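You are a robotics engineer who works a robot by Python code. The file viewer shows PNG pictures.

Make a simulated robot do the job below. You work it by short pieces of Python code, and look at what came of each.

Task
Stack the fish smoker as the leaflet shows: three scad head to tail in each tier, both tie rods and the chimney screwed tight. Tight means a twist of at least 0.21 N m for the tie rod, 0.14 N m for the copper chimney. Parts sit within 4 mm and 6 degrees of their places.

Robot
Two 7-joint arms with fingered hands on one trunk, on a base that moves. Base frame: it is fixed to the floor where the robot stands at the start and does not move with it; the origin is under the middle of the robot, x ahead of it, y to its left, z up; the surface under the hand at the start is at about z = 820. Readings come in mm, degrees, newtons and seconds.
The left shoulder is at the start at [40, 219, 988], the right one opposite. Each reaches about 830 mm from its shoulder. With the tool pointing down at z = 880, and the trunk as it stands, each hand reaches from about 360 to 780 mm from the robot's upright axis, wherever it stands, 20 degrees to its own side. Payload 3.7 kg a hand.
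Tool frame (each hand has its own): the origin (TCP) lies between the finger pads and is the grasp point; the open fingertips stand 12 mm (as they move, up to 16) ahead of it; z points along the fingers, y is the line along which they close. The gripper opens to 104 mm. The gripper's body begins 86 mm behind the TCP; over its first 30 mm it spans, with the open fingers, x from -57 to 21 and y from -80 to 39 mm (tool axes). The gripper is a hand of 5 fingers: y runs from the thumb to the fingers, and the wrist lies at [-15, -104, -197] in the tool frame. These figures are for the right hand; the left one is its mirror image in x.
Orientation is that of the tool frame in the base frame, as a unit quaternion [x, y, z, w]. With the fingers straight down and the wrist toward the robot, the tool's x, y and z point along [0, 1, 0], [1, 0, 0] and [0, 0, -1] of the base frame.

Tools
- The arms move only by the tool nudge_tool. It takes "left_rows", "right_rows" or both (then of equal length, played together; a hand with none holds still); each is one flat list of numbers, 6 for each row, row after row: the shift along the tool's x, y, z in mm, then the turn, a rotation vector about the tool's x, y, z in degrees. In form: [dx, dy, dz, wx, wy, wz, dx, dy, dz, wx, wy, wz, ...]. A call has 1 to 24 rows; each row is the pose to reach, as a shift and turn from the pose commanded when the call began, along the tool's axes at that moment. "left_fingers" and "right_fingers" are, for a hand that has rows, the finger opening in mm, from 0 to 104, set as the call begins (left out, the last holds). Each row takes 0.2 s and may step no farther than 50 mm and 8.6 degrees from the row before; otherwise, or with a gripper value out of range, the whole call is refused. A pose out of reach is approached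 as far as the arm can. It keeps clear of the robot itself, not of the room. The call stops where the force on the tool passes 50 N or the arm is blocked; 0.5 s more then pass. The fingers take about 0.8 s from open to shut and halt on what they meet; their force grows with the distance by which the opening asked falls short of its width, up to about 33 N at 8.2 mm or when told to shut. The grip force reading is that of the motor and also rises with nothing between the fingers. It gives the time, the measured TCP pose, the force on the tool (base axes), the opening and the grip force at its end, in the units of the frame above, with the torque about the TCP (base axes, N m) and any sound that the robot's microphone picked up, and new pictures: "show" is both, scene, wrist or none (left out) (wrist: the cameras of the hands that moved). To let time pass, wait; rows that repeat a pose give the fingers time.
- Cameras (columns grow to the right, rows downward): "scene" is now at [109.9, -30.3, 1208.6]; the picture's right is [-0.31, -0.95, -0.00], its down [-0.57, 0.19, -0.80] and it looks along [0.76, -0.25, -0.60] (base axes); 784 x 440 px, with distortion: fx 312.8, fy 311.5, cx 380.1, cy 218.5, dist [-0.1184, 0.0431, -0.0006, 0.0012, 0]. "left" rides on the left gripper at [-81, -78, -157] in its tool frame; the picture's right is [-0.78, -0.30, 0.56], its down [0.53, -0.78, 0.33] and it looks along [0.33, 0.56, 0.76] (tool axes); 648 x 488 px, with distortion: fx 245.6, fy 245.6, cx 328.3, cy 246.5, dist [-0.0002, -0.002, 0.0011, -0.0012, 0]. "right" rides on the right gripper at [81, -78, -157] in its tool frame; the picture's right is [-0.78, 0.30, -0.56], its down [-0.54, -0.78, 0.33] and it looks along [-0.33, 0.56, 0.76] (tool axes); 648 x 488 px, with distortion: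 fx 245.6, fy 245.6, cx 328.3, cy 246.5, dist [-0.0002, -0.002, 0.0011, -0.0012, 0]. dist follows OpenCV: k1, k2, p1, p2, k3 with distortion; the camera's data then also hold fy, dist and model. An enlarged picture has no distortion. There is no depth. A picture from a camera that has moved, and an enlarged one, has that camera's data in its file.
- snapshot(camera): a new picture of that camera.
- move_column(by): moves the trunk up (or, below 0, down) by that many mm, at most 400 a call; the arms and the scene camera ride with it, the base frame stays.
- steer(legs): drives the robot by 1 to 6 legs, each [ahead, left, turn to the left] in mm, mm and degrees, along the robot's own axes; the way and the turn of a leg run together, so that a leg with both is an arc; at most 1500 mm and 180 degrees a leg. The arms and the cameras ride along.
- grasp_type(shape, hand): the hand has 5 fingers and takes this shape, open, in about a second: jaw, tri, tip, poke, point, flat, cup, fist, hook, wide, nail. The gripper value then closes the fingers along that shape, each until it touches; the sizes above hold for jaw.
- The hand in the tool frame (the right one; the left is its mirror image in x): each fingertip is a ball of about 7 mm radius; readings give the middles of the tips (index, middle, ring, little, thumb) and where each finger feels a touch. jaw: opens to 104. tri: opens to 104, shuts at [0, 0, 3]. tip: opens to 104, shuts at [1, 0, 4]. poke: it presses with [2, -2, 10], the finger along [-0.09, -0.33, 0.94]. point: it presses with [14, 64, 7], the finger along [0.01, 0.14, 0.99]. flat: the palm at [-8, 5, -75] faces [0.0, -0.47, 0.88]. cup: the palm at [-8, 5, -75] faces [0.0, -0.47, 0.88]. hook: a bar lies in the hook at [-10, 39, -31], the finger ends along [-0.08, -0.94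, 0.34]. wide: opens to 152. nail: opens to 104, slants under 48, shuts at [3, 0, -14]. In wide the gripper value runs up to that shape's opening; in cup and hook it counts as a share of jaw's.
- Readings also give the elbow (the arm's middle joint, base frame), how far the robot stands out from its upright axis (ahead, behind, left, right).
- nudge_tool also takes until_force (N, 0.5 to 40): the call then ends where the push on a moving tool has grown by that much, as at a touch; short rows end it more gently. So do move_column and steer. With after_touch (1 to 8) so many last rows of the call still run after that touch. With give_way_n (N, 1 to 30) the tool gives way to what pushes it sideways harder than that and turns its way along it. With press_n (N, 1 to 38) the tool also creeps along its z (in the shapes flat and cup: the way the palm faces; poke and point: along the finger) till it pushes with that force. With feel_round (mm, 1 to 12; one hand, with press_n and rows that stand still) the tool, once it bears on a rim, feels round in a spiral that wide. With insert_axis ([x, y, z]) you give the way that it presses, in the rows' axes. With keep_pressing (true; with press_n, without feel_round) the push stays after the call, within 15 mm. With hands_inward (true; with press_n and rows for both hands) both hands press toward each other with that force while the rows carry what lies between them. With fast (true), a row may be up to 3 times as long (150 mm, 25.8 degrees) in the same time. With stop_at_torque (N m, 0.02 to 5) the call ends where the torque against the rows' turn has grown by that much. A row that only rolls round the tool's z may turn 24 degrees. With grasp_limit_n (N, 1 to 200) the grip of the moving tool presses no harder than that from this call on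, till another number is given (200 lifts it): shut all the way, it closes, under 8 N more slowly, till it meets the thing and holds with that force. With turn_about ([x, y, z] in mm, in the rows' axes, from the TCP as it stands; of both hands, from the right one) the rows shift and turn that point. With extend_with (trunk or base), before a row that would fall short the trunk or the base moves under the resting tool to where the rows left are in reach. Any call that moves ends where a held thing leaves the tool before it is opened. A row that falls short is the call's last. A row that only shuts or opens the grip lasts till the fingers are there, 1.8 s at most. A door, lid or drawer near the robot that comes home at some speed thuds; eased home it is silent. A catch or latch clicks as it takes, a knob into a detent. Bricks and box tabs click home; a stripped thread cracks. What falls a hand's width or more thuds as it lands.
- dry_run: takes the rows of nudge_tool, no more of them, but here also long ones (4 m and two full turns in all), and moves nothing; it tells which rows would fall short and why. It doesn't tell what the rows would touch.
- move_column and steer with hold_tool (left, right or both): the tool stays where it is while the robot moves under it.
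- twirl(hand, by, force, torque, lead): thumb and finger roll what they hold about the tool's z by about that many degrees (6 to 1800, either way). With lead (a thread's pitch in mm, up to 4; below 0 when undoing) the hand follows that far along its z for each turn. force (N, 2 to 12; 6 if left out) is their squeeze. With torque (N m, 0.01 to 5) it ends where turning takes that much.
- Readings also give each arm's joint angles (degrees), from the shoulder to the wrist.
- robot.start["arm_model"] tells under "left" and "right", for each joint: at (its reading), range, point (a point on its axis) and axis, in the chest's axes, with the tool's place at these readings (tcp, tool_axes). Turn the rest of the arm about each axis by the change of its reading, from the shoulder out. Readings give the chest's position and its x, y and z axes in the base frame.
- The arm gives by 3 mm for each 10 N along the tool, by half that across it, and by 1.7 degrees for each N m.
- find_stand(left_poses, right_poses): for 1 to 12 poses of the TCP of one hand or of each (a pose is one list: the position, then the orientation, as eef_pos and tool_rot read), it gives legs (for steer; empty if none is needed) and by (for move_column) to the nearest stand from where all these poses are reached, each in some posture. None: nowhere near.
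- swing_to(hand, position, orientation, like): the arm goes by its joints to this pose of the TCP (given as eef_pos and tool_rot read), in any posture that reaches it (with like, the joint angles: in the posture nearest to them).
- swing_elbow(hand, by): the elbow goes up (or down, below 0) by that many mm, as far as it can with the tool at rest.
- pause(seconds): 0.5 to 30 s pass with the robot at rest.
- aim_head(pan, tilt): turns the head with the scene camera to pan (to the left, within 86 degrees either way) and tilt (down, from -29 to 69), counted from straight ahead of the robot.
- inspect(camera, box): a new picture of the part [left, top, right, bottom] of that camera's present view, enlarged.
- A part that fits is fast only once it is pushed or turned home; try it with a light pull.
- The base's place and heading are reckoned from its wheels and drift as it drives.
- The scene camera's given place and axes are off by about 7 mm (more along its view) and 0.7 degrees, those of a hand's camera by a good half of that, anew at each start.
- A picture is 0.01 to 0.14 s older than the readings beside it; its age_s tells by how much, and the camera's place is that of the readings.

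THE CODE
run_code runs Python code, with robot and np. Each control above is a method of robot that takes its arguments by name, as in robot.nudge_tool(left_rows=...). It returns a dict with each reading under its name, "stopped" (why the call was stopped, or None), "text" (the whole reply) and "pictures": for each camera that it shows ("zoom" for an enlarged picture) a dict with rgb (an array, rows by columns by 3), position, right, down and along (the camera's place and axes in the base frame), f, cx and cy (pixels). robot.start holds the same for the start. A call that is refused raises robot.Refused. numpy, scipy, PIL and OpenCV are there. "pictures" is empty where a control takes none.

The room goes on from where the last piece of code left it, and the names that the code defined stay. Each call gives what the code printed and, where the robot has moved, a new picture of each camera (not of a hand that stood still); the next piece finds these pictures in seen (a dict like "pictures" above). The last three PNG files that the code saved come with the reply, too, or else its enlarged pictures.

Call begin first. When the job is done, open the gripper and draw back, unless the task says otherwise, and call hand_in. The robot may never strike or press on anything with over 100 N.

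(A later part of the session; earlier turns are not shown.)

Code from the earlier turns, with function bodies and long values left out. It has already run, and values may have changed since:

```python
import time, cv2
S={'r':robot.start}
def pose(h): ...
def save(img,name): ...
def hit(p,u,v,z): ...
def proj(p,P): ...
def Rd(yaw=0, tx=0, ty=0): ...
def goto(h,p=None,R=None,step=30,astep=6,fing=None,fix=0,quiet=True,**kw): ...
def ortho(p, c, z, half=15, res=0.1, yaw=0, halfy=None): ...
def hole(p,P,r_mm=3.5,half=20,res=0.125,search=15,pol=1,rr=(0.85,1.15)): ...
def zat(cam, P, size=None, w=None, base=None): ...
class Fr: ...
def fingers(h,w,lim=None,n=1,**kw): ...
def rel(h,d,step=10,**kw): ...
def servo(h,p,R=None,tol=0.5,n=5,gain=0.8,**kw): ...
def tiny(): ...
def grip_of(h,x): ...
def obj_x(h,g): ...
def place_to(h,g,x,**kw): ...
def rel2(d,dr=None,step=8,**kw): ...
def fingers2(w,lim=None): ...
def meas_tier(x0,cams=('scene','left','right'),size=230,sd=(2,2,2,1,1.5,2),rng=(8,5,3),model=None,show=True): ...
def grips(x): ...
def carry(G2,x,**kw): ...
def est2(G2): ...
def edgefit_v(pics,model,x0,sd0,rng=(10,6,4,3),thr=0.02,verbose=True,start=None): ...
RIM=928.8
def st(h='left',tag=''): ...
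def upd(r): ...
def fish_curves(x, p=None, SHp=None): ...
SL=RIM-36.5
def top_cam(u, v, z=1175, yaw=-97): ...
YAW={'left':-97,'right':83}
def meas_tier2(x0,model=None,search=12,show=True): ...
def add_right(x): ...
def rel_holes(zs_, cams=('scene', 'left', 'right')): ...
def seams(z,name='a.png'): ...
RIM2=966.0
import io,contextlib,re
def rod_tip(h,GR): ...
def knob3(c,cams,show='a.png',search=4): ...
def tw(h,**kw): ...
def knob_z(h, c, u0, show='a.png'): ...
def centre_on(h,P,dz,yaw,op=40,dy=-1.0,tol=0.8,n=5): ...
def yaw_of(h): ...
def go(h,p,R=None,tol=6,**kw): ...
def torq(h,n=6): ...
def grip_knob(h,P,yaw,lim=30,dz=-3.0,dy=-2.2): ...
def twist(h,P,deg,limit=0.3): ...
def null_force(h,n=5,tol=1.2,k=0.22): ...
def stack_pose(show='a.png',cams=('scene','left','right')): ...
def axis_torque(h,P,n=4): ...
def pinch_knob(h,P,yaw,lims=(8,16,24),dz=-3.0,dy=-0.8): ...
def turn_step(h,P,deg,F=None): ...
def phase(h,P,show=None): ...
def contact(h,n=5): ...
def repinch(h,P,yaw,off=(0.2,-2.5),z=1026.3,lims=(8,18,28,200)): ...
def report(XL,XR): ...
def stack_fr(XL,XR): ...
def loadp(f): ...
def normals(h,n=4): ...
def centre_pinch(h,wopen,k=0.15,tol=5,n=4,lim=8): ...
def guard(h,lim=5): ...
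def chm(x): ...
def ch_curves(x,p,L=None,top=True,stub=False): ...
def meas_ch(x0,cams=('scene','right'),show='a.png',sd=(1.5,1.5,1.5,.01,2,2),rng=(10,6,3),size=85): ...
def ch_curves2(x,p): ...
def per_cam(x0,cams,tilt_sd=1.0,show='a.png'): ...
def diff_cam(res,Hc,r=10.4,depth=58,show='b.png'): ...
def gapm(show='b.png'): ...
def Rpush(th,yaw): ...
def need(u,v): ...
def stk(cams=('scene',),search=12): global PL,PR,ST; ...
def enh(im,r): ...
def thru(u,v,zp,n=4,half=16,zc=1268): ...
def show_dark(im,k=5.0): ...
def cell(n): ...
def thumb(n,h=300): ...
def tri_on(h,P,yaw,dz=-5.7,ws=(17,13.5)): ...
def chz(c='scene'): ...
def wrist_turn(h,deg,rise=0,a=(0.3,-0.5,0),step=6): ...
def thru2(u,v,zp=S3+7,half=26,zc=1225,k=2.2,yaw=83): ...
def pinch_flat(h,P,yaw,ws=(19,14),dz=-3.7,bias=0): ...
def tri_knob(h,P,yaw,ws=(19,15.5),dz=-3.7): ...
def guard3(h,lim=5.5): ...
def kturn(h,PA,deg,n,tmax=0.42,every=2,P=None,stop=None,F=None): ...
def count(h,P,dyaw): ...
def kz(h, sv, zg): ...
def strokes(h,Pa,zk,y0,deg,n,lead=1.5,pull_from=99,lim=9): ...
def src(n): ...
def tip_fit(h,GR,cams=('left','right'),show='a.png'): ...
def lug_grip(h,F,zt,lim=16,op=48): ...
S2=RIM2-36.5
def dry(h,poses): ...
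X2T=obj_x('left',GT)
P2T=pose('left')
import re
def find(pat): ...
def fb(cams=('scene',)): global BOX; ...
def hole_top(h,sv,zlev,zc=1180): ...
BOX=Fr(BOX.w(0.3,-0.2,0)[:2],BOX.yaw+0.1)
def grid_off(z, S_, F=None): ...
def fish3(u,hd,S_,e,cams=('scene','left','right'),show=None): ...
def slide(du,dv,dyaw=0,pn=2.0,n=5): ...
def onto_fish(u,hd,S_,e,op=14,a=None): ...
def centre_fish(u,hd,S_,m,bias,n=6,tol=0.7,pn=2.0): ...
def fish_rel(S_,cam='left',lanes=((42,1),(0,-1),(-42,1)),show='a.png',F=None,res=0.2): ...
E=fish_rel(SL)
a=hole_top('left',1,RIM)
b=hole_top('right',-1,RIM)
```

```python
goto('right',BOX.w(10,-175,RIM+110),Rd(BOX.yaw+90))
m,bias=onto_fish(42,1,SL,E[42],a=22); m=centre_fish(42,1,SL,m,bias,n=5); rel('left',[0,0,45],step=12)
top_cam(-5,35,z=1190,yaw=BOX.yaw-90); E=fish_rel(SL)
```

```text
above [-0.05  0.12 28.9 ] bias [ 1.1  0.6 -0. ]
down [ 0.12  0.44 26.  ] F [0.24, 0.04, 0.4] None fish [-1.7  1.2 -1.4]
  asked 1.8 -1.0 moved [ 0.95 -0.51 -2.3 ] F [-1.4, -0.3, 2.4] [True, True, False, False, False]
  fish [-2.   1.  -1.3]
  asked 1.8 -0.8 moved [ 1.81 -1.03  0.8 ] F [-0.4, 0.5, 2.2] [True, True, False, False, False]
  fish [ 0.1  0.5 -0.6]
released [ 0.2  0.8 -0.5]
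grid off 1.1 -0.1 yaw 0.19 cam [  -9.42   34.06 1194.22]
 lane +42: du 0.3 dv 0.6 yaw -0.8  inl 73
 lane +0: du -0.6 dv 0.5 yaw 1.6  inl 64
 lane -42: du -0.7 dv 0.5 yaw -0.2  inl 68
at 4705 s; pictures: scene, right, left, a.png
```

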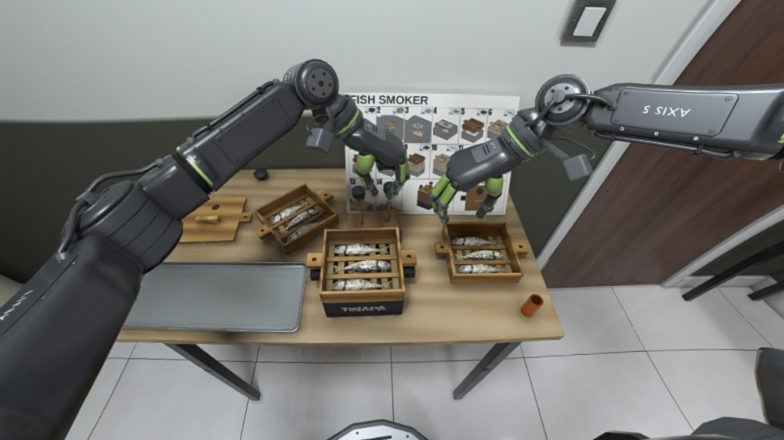

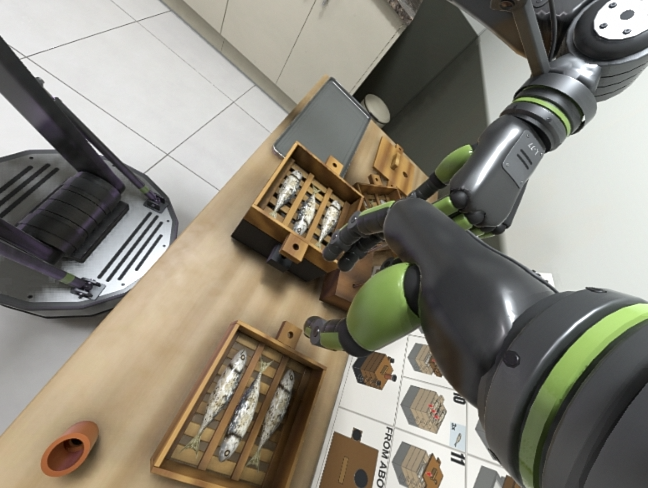

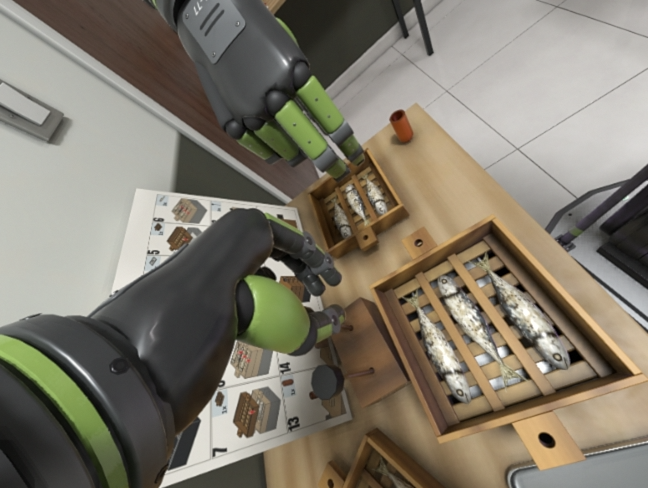

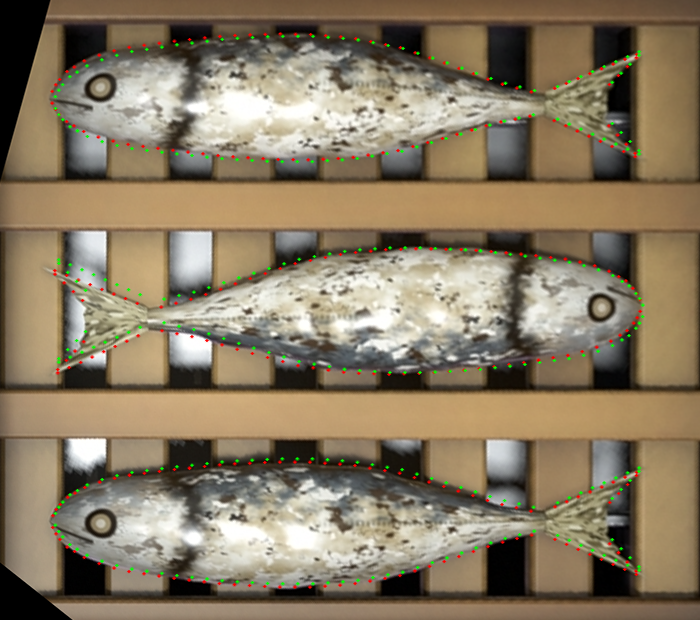

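```python
goto('right',BOX.w(0,-220,1090),Rd(83))
goto('left',[470,-60,1060],Rd(-75),fing=48); goto('left',P2T[0]+[0,0,100],P2T[1]); upd(robot.pause(seconds=0.5))
x,zs=meas_tier(np.r_[X2T[:2],863.3,X2T[3],0,0],cams=('scene','left'),sd=(2,2,.5,1.5,.3,.3),rng=(10,6,3),show=False); print(x,X2T)
F2=Fr(x[:2],x[3]); lug_grip('left',F2,863.3,lim=26)
GT=grip_of('left',np.r_[x[:2],863.5,x[3],0,0])
r=rel('left',[0,0,14],step=1.5,until_force=6); assert not r['stopped']
r=rel('left',[0,0,90],step=8); st()
x0=obj_x('left',GT); x0[4]+=2.5; x0[2]-=4
x,zs=meas_tier2(x0,search=14); GT=grip_of('left',x); print(x)
```

```text
left at [ 466.6  -60.  1059.4] err [-3.4  0.  -0.6] ang 0.58 q [73.3, 42.4, -61.0, 92.0, 96.3, -75.1, -30.8] F [0.3, 0.9, 0.2]
fit [612.95 -70.81 863.62  33.34   0.13   0.14] inl 279/464
 in box [188.34 166.55 863.62] dyaw 38.81 tilt [0.13 0.14]
[612.95 -70.81 863.62  33.34   0.13   0.14] [611.09 -73.47 863.8   32.12  -0.11   0.13]
left servo n=3 err [ 2.13 -0.37  1.7 ] ang 0.27
  F tool [-0.1  0.4 -0.2] Tz -0.01 [565.8   3.3 862.1] w 29.3 gf 4.8 [[-8.2, 22.2], [7.2, 22.7], [-0.3, -22.8]] [True, True, True]
  F tool [-1.3  0.6  0.1] Tz -0.07 [565.6   3.4 862. ] w 24.3 gf 26.0 [[-8.1, 21.0], [9.8, 21.1], [0.2, -21.9]] [True, True, True]
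 t=4731.7 p [562.2, 5.0, 963.3] w 24.0 gf 25.5 F [0.1, 0.6, -2.2] tips [[-8.1, 21.0, 4.3], [9.0, 21.1, 4.1], [0.8, -20.8, 2.9]] touch [[-7.7, 16.1, 4.5], [10.0, 17.2, 3.7], [0.9, -16.7, 3.1]] 
holes [127.75 237.24 966.98] [0.02, 0.02] [240.    93.17 956.37] [0.18, 0.18]
fit [608.9  -71.6  961.21  32.53   3.36   0.36] inl 273/696
 in box [184.38 165.37 961.21] dyaw 38.00 tilt [3.36 0.36]
[608.9  -71.6  961.21  32.53   3.36   0.36]
at 4732 s; pictures: scene, right, left, a.png
```

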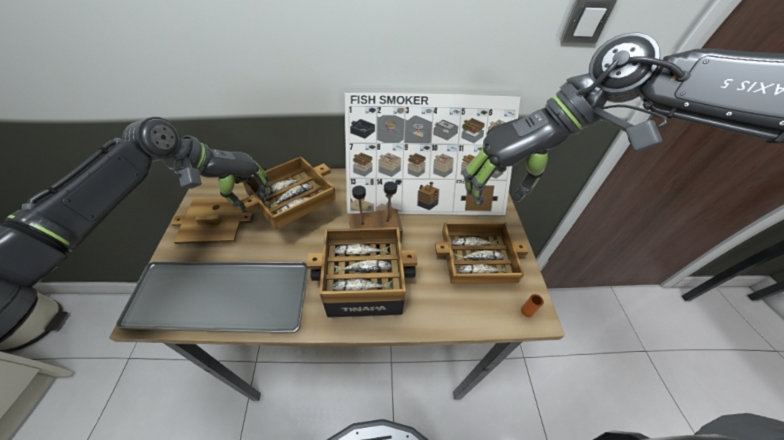

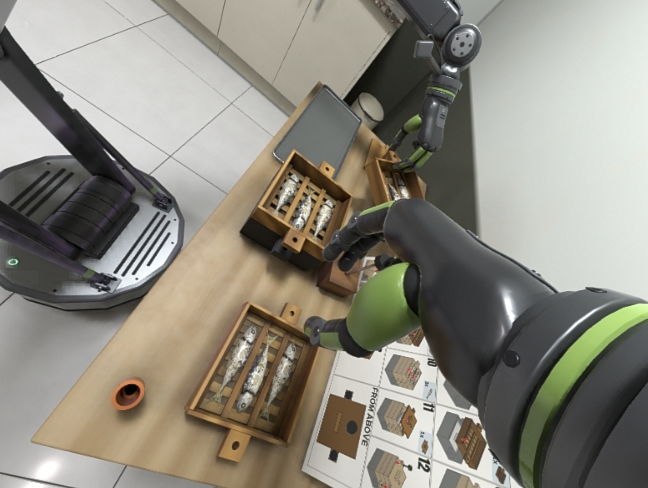

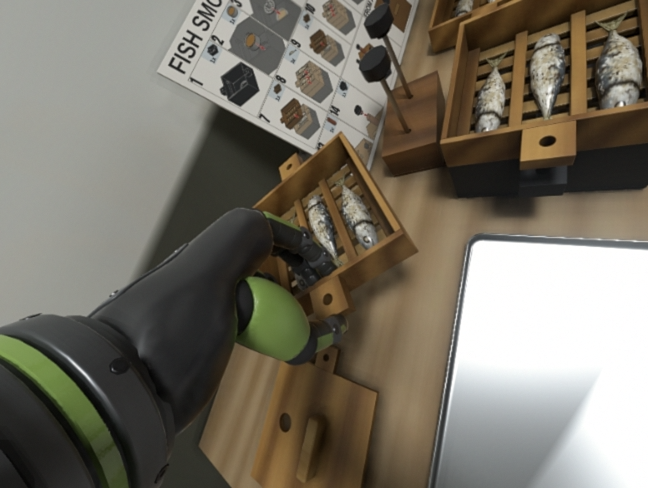

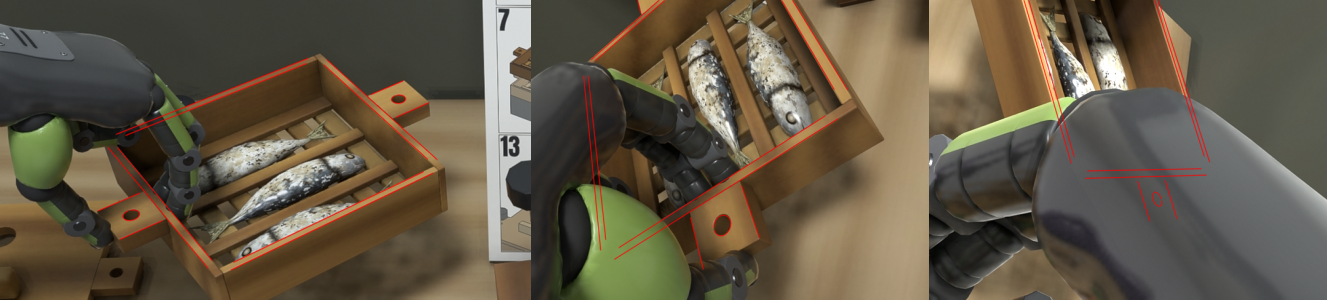

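```python
place_to('left',GT,[585,-55,1005,28,0,0],step=8,astep=2)
place_to('left',GT,[430,-55,1008,BOX.yaw,0,0],step=12,astep=3); st()
place_to('left',GT,[*BOX.w(0,0,RIM2+36),BOX.yaw,0,0],step=10); YAW['left']=BOX.yaw-90
goto('right',BOX.w(0,-150,RIM2+115),Rd(BOX.yaw+90),fing=48); upd(robot.pause(seconds=0.5))
x,zs=meas_tier2(obj_x('left',GT),search=12,show=False); st()
add_right(x)
x,zs=meas_tier2(x,search=8,show=False); G2=grips(x)
carry(G2,[*BOX.w(0,0,RIM2+16),BOX.yaw,0,0],step=4); upd(robot.pause(seconds=0.5))
x,zs=meas_tier2(est2(G2),search=8); G2=grips(x)
rel_holes([x[2],RIM])
```

```text
t=4736.9 p [440.9, 31.8, 1003.5] w 23.2 gf 25.9 F [0.5, 0.1, -3.5] tips [[-9.4, 21.3, 4.0], [7.9, 21.0, 3.7], [-1.3, -22.3, 3.0]] touch [[-8.5, 16.7, 4.0], [7.7, 16.4, 4.8], [-0.5, -16.4, 3.0]] 
holes [   1.63   93.63 1000.37] [0.35, 0.35] [   4.62  -89.62 1000.78] [0.22, 0.22, 0.34]
fit [ 412.98 -216.92 1000.59   -4.46   -0.17   -0.27] inl 338/696
 in box [   3.22    2.03 1000.59] dyaw 1.01 tilt [-0.17 -0.27]
 t=4744.2 p [421.9, -129.2, 997.7] w 23.5 gf 25.7 F [-0.09, -0.1, -1.98] tips [[-10.3, 20.4, 4.9], [9.2, 20.6, 4.1], [0.3, -22.1, 2.8]] touch [[-9.7, 15.8, 4.3], [9.3, 15.8, 4.4], [0.2, -18.3, 3.1]] 
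right servo n=1 err [ 0.47 -0.25  0.54] ang 0.28
right at [ 403.3 -306.7  996.9] err [-3.04 -0.46 -1.17] ang 0.60 q [109.8, 44.0, -124.5, 103.9, -49.5, 38.4, 128.6] F [1.0, -0.6, -0.5]
right servo n=2 err [1.07 0.65 0.34] ang 0.25
closed t=4753.5 p [406.7, -305.4, 998.3] w 29.5 gf 15.9 F [0.35, 0.27, 0.27] tips [[9.2, 20.9, 3.5], [-9.4, 21.3, 4.3], [-0.1, -22.5, 3.2]] touch [[8.2, 16.1, 4.5], [-9.0, 15.4, 4.4], [0.2, -18.4, 3.5]] 
 t=4754.4 p [421.8, -129.2, 997.7] w 25.4 gf 16.7 F [-0.25, -0.61, -2.19] tips [[-8.2, 19.7, 4.0], [9.4, 20.0, 4.1], [0.3, -22.7, 3.1]] touch [[-8.8, 15.9, 3.4], [8.7, 16.9, 3.9], [0.2, -19.0, 4.4]] 
holes [   1.74   94.35 1000.32] [0.33, 0.33] [   2.77  -89.33 1000.73] [0.26, 0.26]
fit [ 412.37 -216.29 1000.22   -5.02    0.04   -0.39] inl 290/696
 in box [   2.54    2.6  1000.22] dyaw 0.46 tilt [ 0.04 -0.39]
holes [ -0.59  91.34 983.07] [0.4, 0.4] [ -2.3  -91.88 985.44] [0.01, 0.01]
fit [ 408.19 -218.75  983.94   -5.7    -0.47   -0.3 ] inl 289/696
 in box [ -1.38  -0.24 983.94] dyaw -0.23 tilt [-0.47 -0.3 ]
scene L ['984:(-1.7,-0.7) s1.00', '929:(1.4,0.3) s0.89']
scene R ['984:(-1.1,-0.2) s1.00', '929:(1.4,0.2) s0.84']
left L ['984:(-0.6,-0.2) s1.00', '929:(2.2,-0.1) s0.97']
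right R ['984:(-1.6,0.7) s0.99', '929:(1.0,1.3) s0.77']
at 4757 s; pictures: scene, right, left, a.png
```

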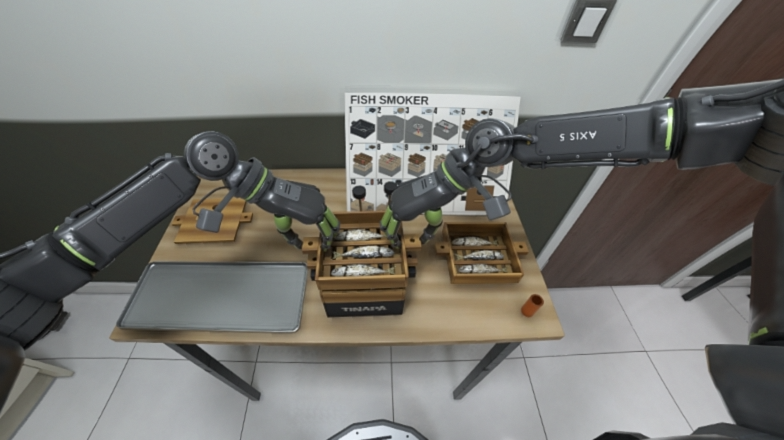

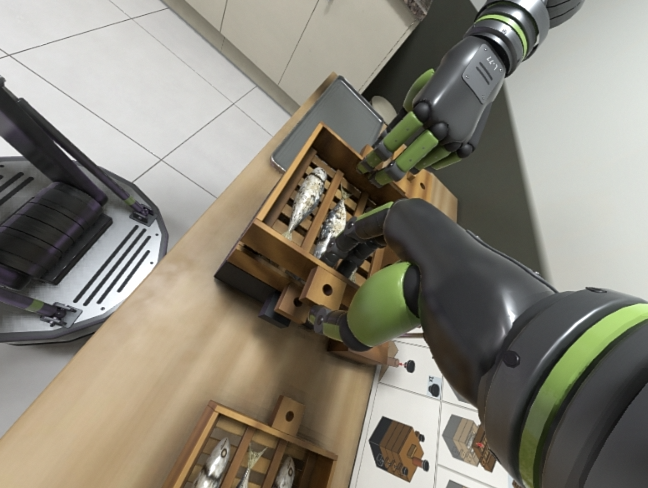

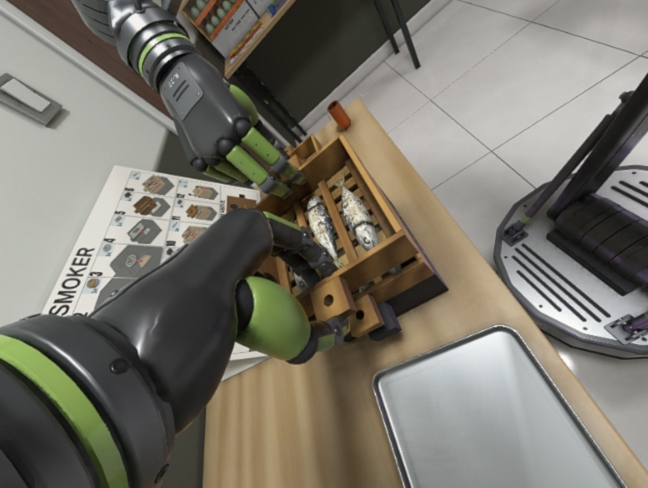

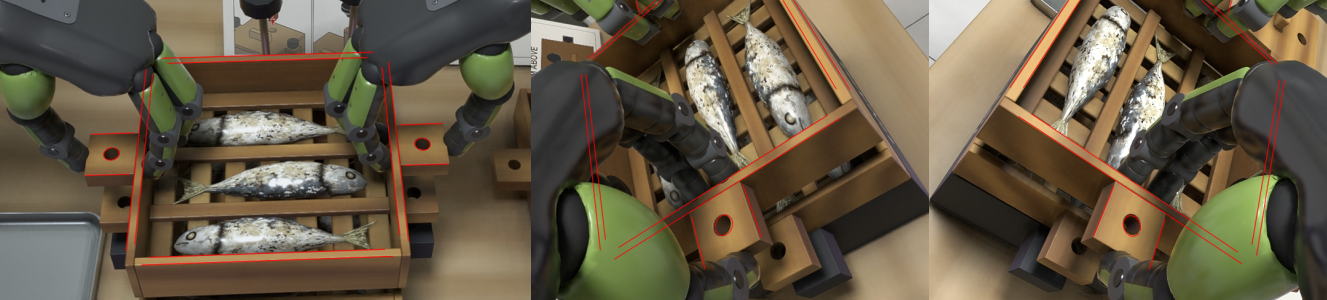

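```python
BOX=Fr(BOX.w(1.2,0.3,0)[:2],BOX.yaw)
def settle2(G2,zt,zbelow,n=4,tol=0.7):
    for k in range(n):
        carry(G2,[*BOX.w(0,0,zt),BOX.yaw,0,0],step=2.0,until_force=4); upd(robot.pause(seconds=0.5))
        x,zs=meas_tier2(est2(G2),search=6,show=False); G2=grips(x); l=BOX.l(x[:3])
        if np.hypot(l[0],l[1])<tol and abs(x[3]-BOX.yaw)<0.4 and abs(x[4])<0.6: break
    rel_holes([x[2],zbelow]); st('left'); st('right'); return G2,x
G2,x=settle2(G2,RIM2+8,RIM); tiny()
```

```text
holes [  2.64  92.12 974.86] [0.55, 0.55] [ -0.88 -91.21 972.17] [0.16, 0.16]
fit [ 411.61 -218.09  973.35   -6.22    1.03   -0.29] inl 309/696
 in box [  0.76   0.44 973.35] dyaw -0.75 tilt [ 1.03 -0.29]
holes [ -0.11  91.14 972.75] [0.59, 0.59] [  0.4  -92.52 973.38] [0.09, 0.09]
fit [ 411.22 -218.99  972.78   -5.28   -0.06   -0.24] inl 293/696
 in box [  0.46  -0.49 972.78] dyaw 0.19 tilt [-0.06 -0.24]
scene L ['973:(0.5,-0.6) s1.00', '929:(0.1,0.1) s0.86']
scene R ['973:(0.8,-0.8) s1.00', '929:(0.4,-0.3) s0.81']
left L ['973:(-0.8,-0.3) s1.00', '929:(-1.1,0.6) s0.68']
right R ['973:(0.8,-0.3) s0.99', '929:(-0.1,-0.5) s0.53']
 t=4761.3 p [419.4, -131.9, 972.3] w 26.2 gf 15.4 F [0.17, -0.2, -2.38] tips [[-8.5, 19.6, 2.9], [8.2, 19.7, 4.0], [1.4, -22.9, 3.1]] touch [[-7.9, 15.5, 3.7], [8.7, 15.5, 2.7], [0.7, -19.0, 4.3]] 
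 t=4761.3 p [405.1, -308.4, 971.7] w 28.8 gf 15.1 F [0.14, 0.3, 0.34] tips [[7.8, 20.5, 4.4], [-9.4, 21.3, 4.3], [-0.1, -23.0, 2.5]] touch [[9.0, 17.0, 4.0], [-8.1, 16.9, 3.6], [0.1, -17.8, 2.5]]
at 4761 s; pictures: scene, right, left
```

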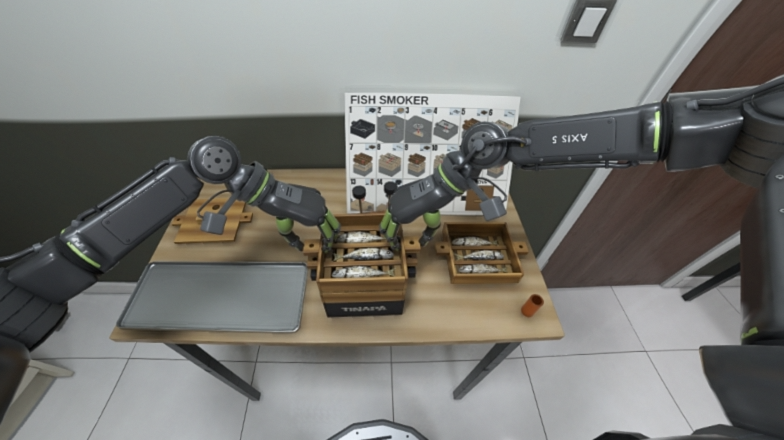

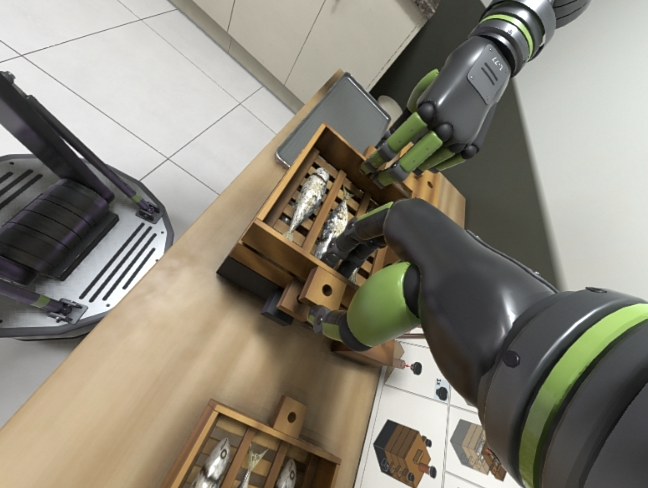

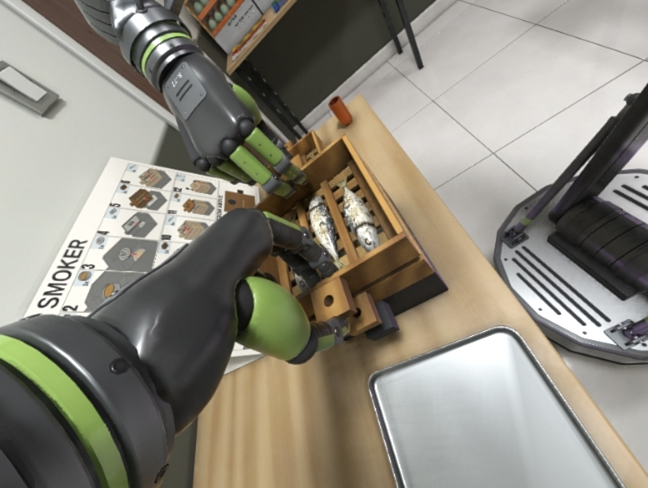

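```python
d=BOX.R.apply([-0.3,0.4,0])
r=rel2([d[0],d[1],-8.5],step=0.7,until_force=3.5); upd(robot.pause(seconds=0.5)); st('left'); st('right')
x,zs=meas_tier2(est2(G2),search=6,show=False)
rel_holes([x[2],RIM]); seams(RIM)
```

```text
STOP stopped in row 15 (left hand): the force on the tool changed by as much as was asked; the commanded pose now lies on the row's line, as far along as the tool got
left at [ 418.8 -131.2  964.1] err [-0.34  0.27  0.3 ] ang 0.20 F [-0.8, -1.3, -2.2] w 26.1 16.5
right at [ 406.  -307.1  963.6] err [1.16 0.87 0.4 ] ang 0.20 F [-0.3, 0.9, 0.7] w 28.2 15.9
 t=4765.5 p [420.1, -130.7, 964.9] w 26.1 gf 16.3 F [-0.33, -1.05, -2.47] tips [[-8.5, 19.6, 2.9], [8.2, 19.7, 4.0], [0.9, -23.0, 3.5]] touch [[-7.4, 15.7, 4.4], [8.3, 16.5, 2.3], [0.7, -18.5, 3.9]] 
 t=4765.5 p [405.2, -307.6, 966.1] w 28.0 gf 15.9 F [0.0, 1.53, 0.0] tips [[7.8, 20.5, 4.4], [-9.4, 21.3, 4.3], [-0.1, -23.0, 2.5]] touch [[7.8, 16.3, 3.7], [-8.6, 15.9, 4.2], [-0.6, -17.7, 2.8]] 
holes [  0.38  91.79 966.67] [0.2, 0.2] [ -1.06 -91.65 969.99] [0.01, 0.01]
fit [ 410.66 -218.39  968.09   -5.78   -0.88    0.25] inl 313/696
 in box [ -0.16   0.05 968.09] dyaw -0.31 tilt [-0.88  0.25]
scene L ['968:(-0.3,-0.4) s1.00', '929:(0.0,0.3) s0.78']
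scene R ['968:(0.4,-0.1) s1.00', '929:(0.6,-0.7) s0.79']
left L ['968:(-0.6,0.8) s1.00', '929:-']
right R ['968:(-0.1,1.1) s0.99', '929:-']
at 4765 s; pictures: scene, right, left, a.png
```

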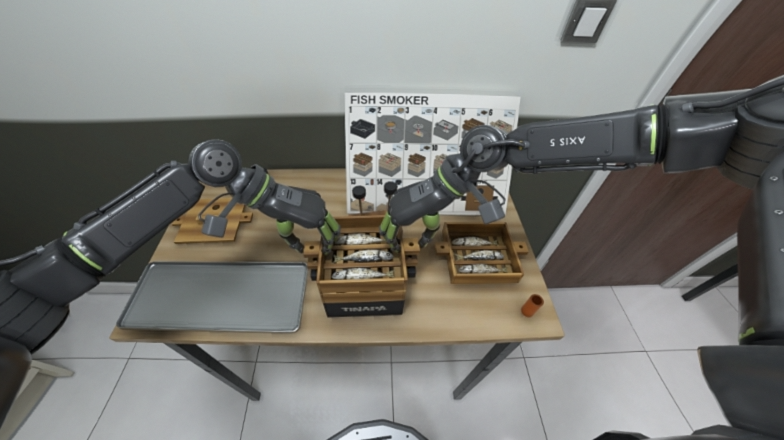

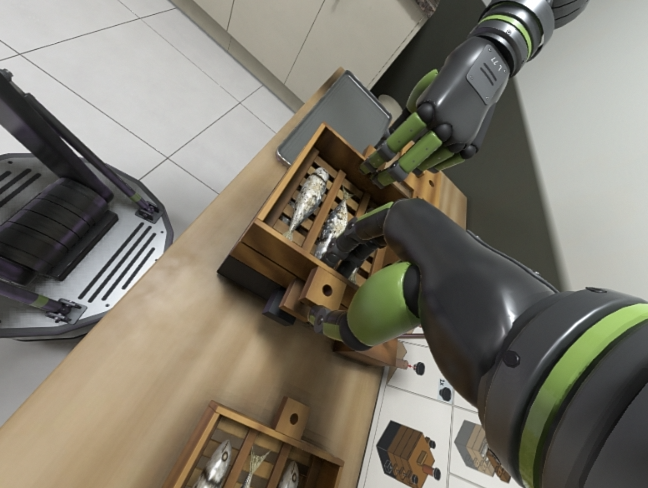

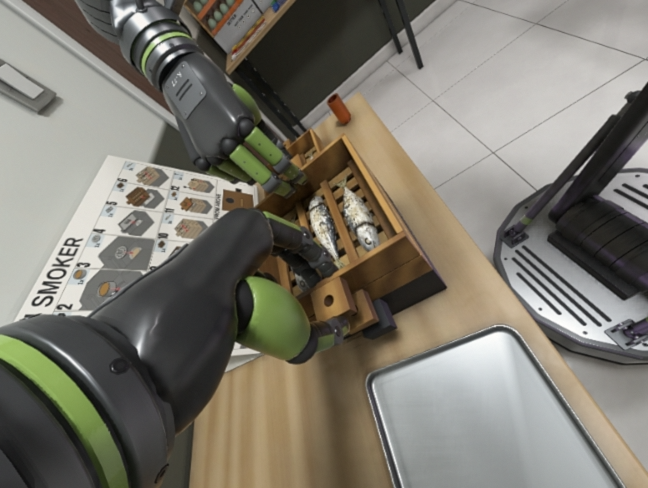

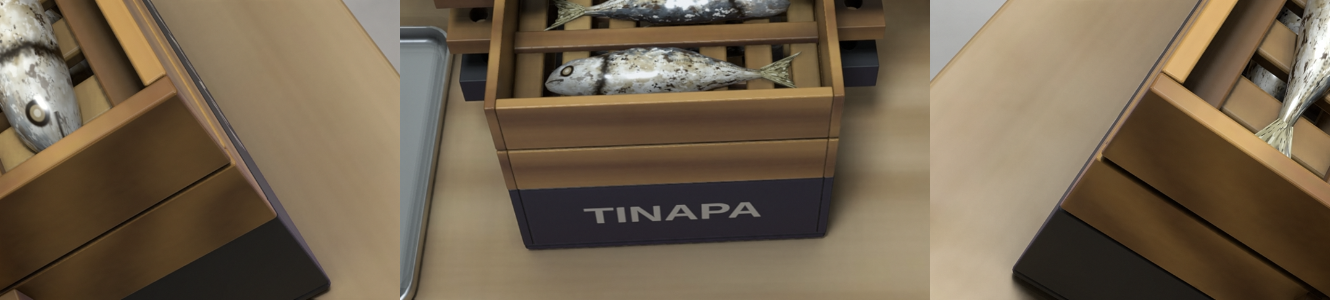

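```python
r=rel2([0,0,-1.0],dr=[0,0,-2.8],step=0.5); upd(robot.pause(seconds=0.5)); st('left'); st('right')
fingers2(33,lim=200); fingers2(48)
rel2([0,0,25],step=5,until_force=4); rel2([0,0,45],step=15)
goto('right',BOX.w(10,-175,RIM2+110),Rd(BOX.yaw+90)); upd(robot.pause(seconds=0.5))
x,zs=meas_tier2([*BOX.w(0,0,RIM2),BOX.yaw,0,0],search=6,show=False)
rel_holes([RIM2,RIM,891.5]); seams(RIM,'b.png')
top_cam(-5,35,z=1227,yaw=BOX.yaw-90); E=fish_rel(S2)
```

```text
t=4767.9 p [417.9, -131.0, 963.8] w 26.6 gf 16.0 F [0.34, -0.55, -1.78] tips [[-8.9, 20.5, 4.1], [8.2, 19.7, 4.0], [0.2, -22.0, 3.0]] touch [[-9.2, 15.5, 4.4], [8.9, 15.4, 2.2], [-0.2, -17.8, 4.5]] 
 t=4767.9 p [404.6, -308.0, 964.0] w 28.0 gf 15.6 F [0.11, 0.32, -0.21] tips [[7.8, 20.5, 4.4], [-9.4, 21.3, 4.3], [-0.1, -23.0, 2.5]] touch [[8.0, 16.3, 4.5], [-9.9, 16.0, 3.4], [0.4, -17.7, 2.8]] 
left w 31.7 gf 0.1 F [0.2, 0.2, 0.0] p [418.1, -131.2, 963.7] None
right w 33.2 gf 0.1 F [-0.3, -0.9, -0.6] p [405.6, -307.3, 963.5] [None, None, None, None, [-0.3, -19.1, 3.5]]
left w 46.6 gf 0.0 F [0.4, 0.3, 0.0] p [418.1, -131.2, 963.7] None
right w 47.7 gf 0.2 F [-0.1, 0.6, -0.4] p [405.5, -307.0, 963.4] None
holes [ -2.82  90.64 966.7 ] [0.18, 0.18] [ -0.54 -92.45 966.43] [0.07, 0.19, 0.21]
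fit [ 409.21 -219.25  966.35   -4.76    0.08    0.41] inl 371/696
 in box [ -1.52  -0.95 966.35] dyaw 0.71 tilt [0.08 0.41]
scene L ['966:(-2.5,-1.0) s1.00', '929:-', '892:(-3.6,2.5) s0.55']
scene R ['966:(-0.2,-0.7) s0.98', '929:-', '892:(-0.1,-0.6) s0.58']
left L ['966:(-2.4,-1.6) s1.00', '929:-', '892:-']
right R ['966:(-0.6,-0.4) s1.00', '929:-', '892:-']
grid off -1.4 -1.4 yaw 0.75 cam [ -11.44   33.62 1230.68]
 lane +42: du -3.8 dv -2.2 yaw 1.1  inl 66
 lane +0: du -3.0 dv -0.8 yaw 0.5  inl 67
 lane -42: du -0.2 dv -3.6 yaw 0.8  inl 60
at 4779 s; pictures: scene, right, left, b.png, a.png
```

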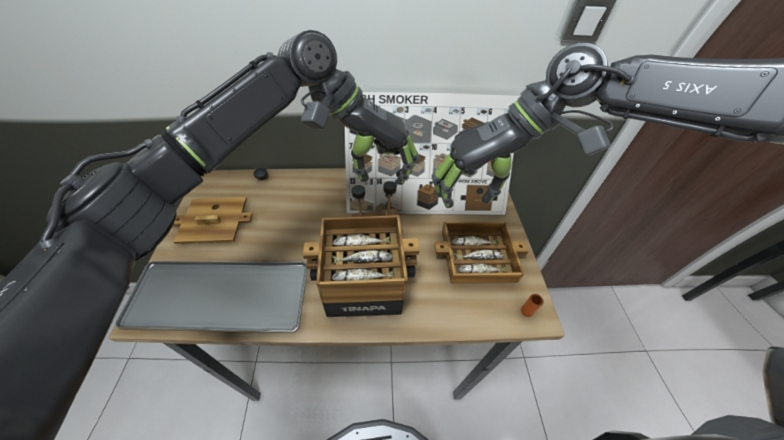

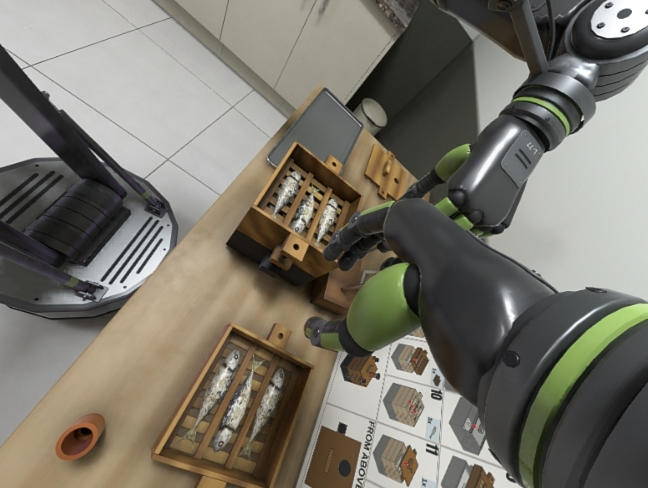

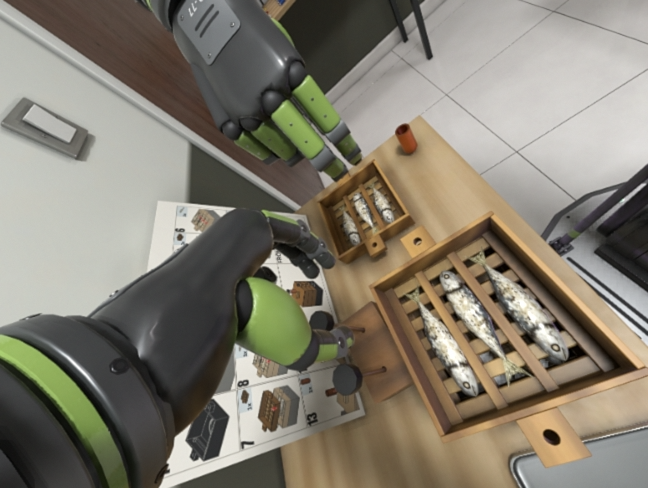

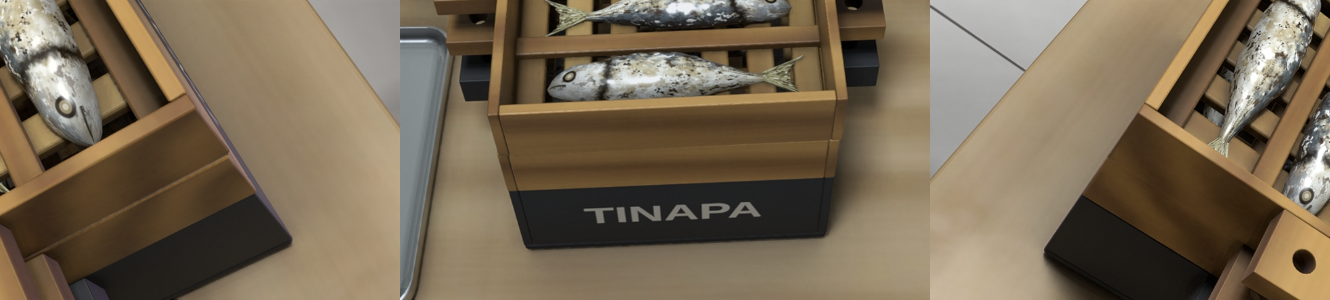

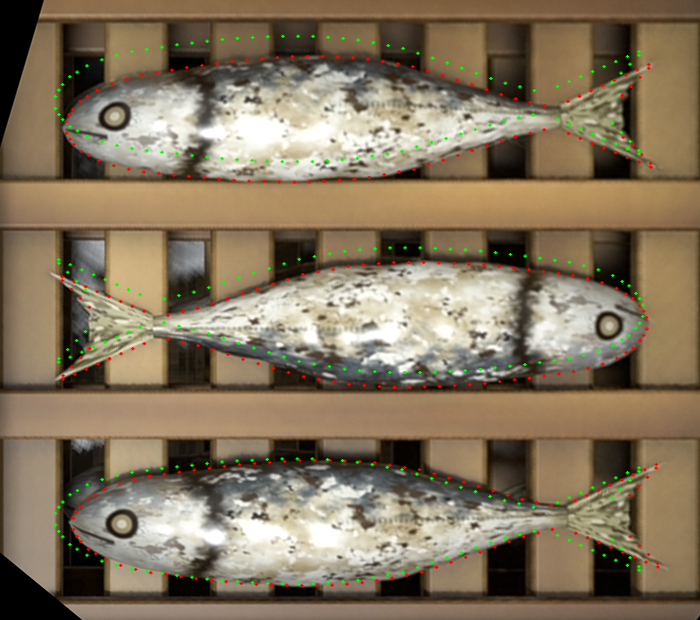

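```python
def holes_uv(zt,cams=('scene',)):
    out={}
    for nm,sv in (('L',1),('R',-1)):
        Xs=[]
        for c in cams:
            if (c,nm) in (('left','R'),('right','L')): continue
            z=zat(c,BOX.w(0,sv*91.8,zt),45); X,r_,s,v,uv=hole(z,BOX.w(0,sv*91.8,zt),4.5,half=14,search=5,rr=(.93,1.07))
            if s>0.85: Xs.append(BOX.l(X)[:2]-[0,sv*91.8])
        out[nm]=np.mean(Xs,0) if Xs else None
    return out
def ease(h,zt,tgt=(0,0),n=6,tol=0.6):
    nm='L' if h=='left' else 'R'
    for k in range(n):
        o=holes_uv(zt); print('  holes',{a:None if b is None else np.round(b,1) for a,b in o.items()},S['r'][h+'_wrist_force'])
        if o[nm] is None: break
        e=np.array(tgt)-o[nm]
        if np.linalg.norm(e)<tol: break
        e=e*min(0.8,1.2/np.linalg.norm(e)); r=rel(h,BOX.R.apply([e[0],e[1],0]),step=0.4); upd(robot.pause(seconds=0.5))
        if np.linalg.norm(S['r'][h+'_mean force'])>4.5: print('force'); break
goto('left',BOX.w(0,100,RIM2+80),Rd(BOX.yaw-90),fing=48)
lug_grip('left',Fr(x[:2],x[3]),966.0,lim=7)
ease('left',RIM2,(0,-0.1)); 
upd(robot.nudge_tool(left_rows=[0.]*6*2,left_fingers=36,grasp_limit_n=200)); fingers('left',48); print(holes_uv(RIM2))
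rel('left',[0,0,25],step=5,until_force=3); rel('left',[0,0,45],step=15); upd(robot.pause(seconds=0.5))
rel_holes([RIM2,RIM,891.5]); tiny()
```

```text
left servo n=3 err [0.96 1.26 0.3 ] ang 0.45
  F tool [ 0.3  0.6 -0.5] Tz 0.00 [ 417.5 -129.2  963.2] w 29.0 gf 5.3 [[-9.7, 20.8], [8.9, 20.8], [0.2, -24.3]] [True, True, True]
  F tool [ 0.   1.3 -0. ] Tz 0.01 [ 417.5 -129.   963.2] w 29.3 gf 7.4 [[-9.7, 20.8], [8.9, 20.8], [0.2, -24.3]] [True, True, True]
  holes {'L': array([-2.3,  1. ]), 'R': array([-1.2,  1.4])} [-0.4, -1.5, -0.6]
  holes {'L': array([-1.3,  0.8]), 'R': array([-0.9,  1.1])} [-1.7, -0.2, 0.4]
  holes {'L': array([-0.5,  0.5]), 'R': array([-0.7,  0.7])} [-1.5, 0.5, 1.7]
  holes {'L': array([-0.5,  0.4]), 'R': array([-0.7,  0.7])} [-1.1, 0.3, 1.3]
  holes {'L': array([ 0.6, -0. ]), 'R': array([-0.4,  0.2])} [-0.9, 1.1, 0.6]
  holes {'L': array([ 0.7, -1.1]), 'R': array([-0.1, -0.8])} [0.0, 1.0, 0.0]
left w 48.1 gf 0.1 F [0.2, 1.1, 0.2] p [418.8, -132.6, 962.4] tips [[-9.1, 31.6, 3.9], [8.0, 30.8, 4.0], [24.6, -7.5, -57.4], [37.0, -7.5, -61.6], [-0.3, -31.7, 3.3]] [] None
{'L': array([-0.23, -1.29]), 'R': array([ 0.09, -1.17])}
scene L ['966:(-0.2,-1.3) s1.00', '929:(-0.1,0.0) s0.58', '892:(-2.8,2.7) s0.56']
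scene R ['966:(0.1,-1.1) s0.99', '929:(0.5,-0.6) s0.52', '892:(-0.0,-0.8) s0.59']
left L ['966:(-0.9,-1.2) s1.00', '929:-', '892:-']
right R ['966:(-0.2,-0.7) s1.00', '929:-', '892:-']
at 4808 s; pictures: scene, left
```

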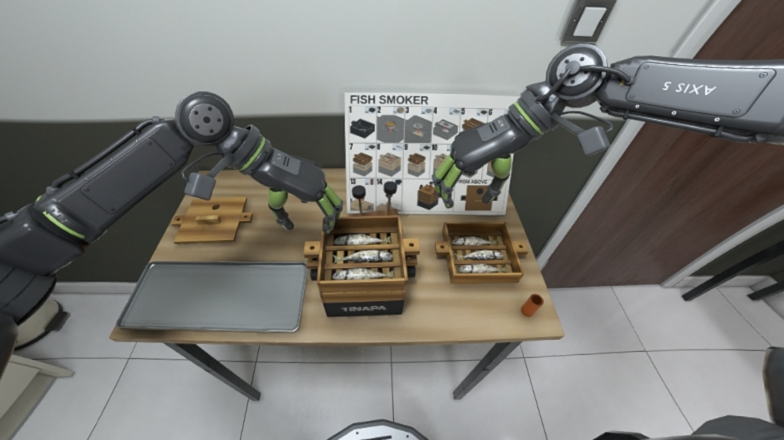

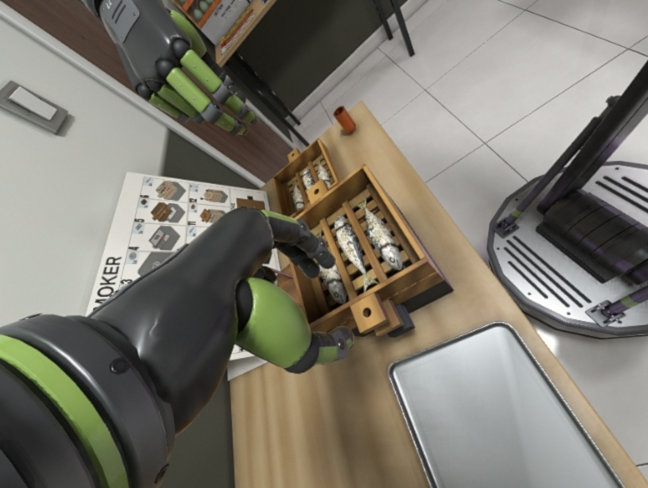

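```python
goto('right',[400,-470,1110],Rd(83))
a=hole_top('left',1,RIM2,zc=1220); goto('left',BOX.w(20,170,1090),Rd(-80))
b=hole_top('right',-1,RIM2,zc=1220); goto('right',BOX.w(10,-175,RIM2+110),Rd(BOX.yaw+90))
save(np.hstack([a,b]),'a.png')
```

```text
left servo n=2 err [-0.26 -0.16 -0.3 ] ang 0.40
left cam [  -4.72   90.51 1225.01]
left at [ 449.9  -52.8 1090.8] err [ 2.97 -1.67  0.8 ] ang 0.35 q [77.4, 43.9, -60.7, 93.1, 102.1, -79.9, -33.2] F [-0.3, -0.2, -0.5]
right servo n=2 err [-0.43  0.21  0.2 ] ang 0.18
right cam [  -4.89  -97.03 1224.31]
at 4823 s; pictures: scene, right, left, a.png
```

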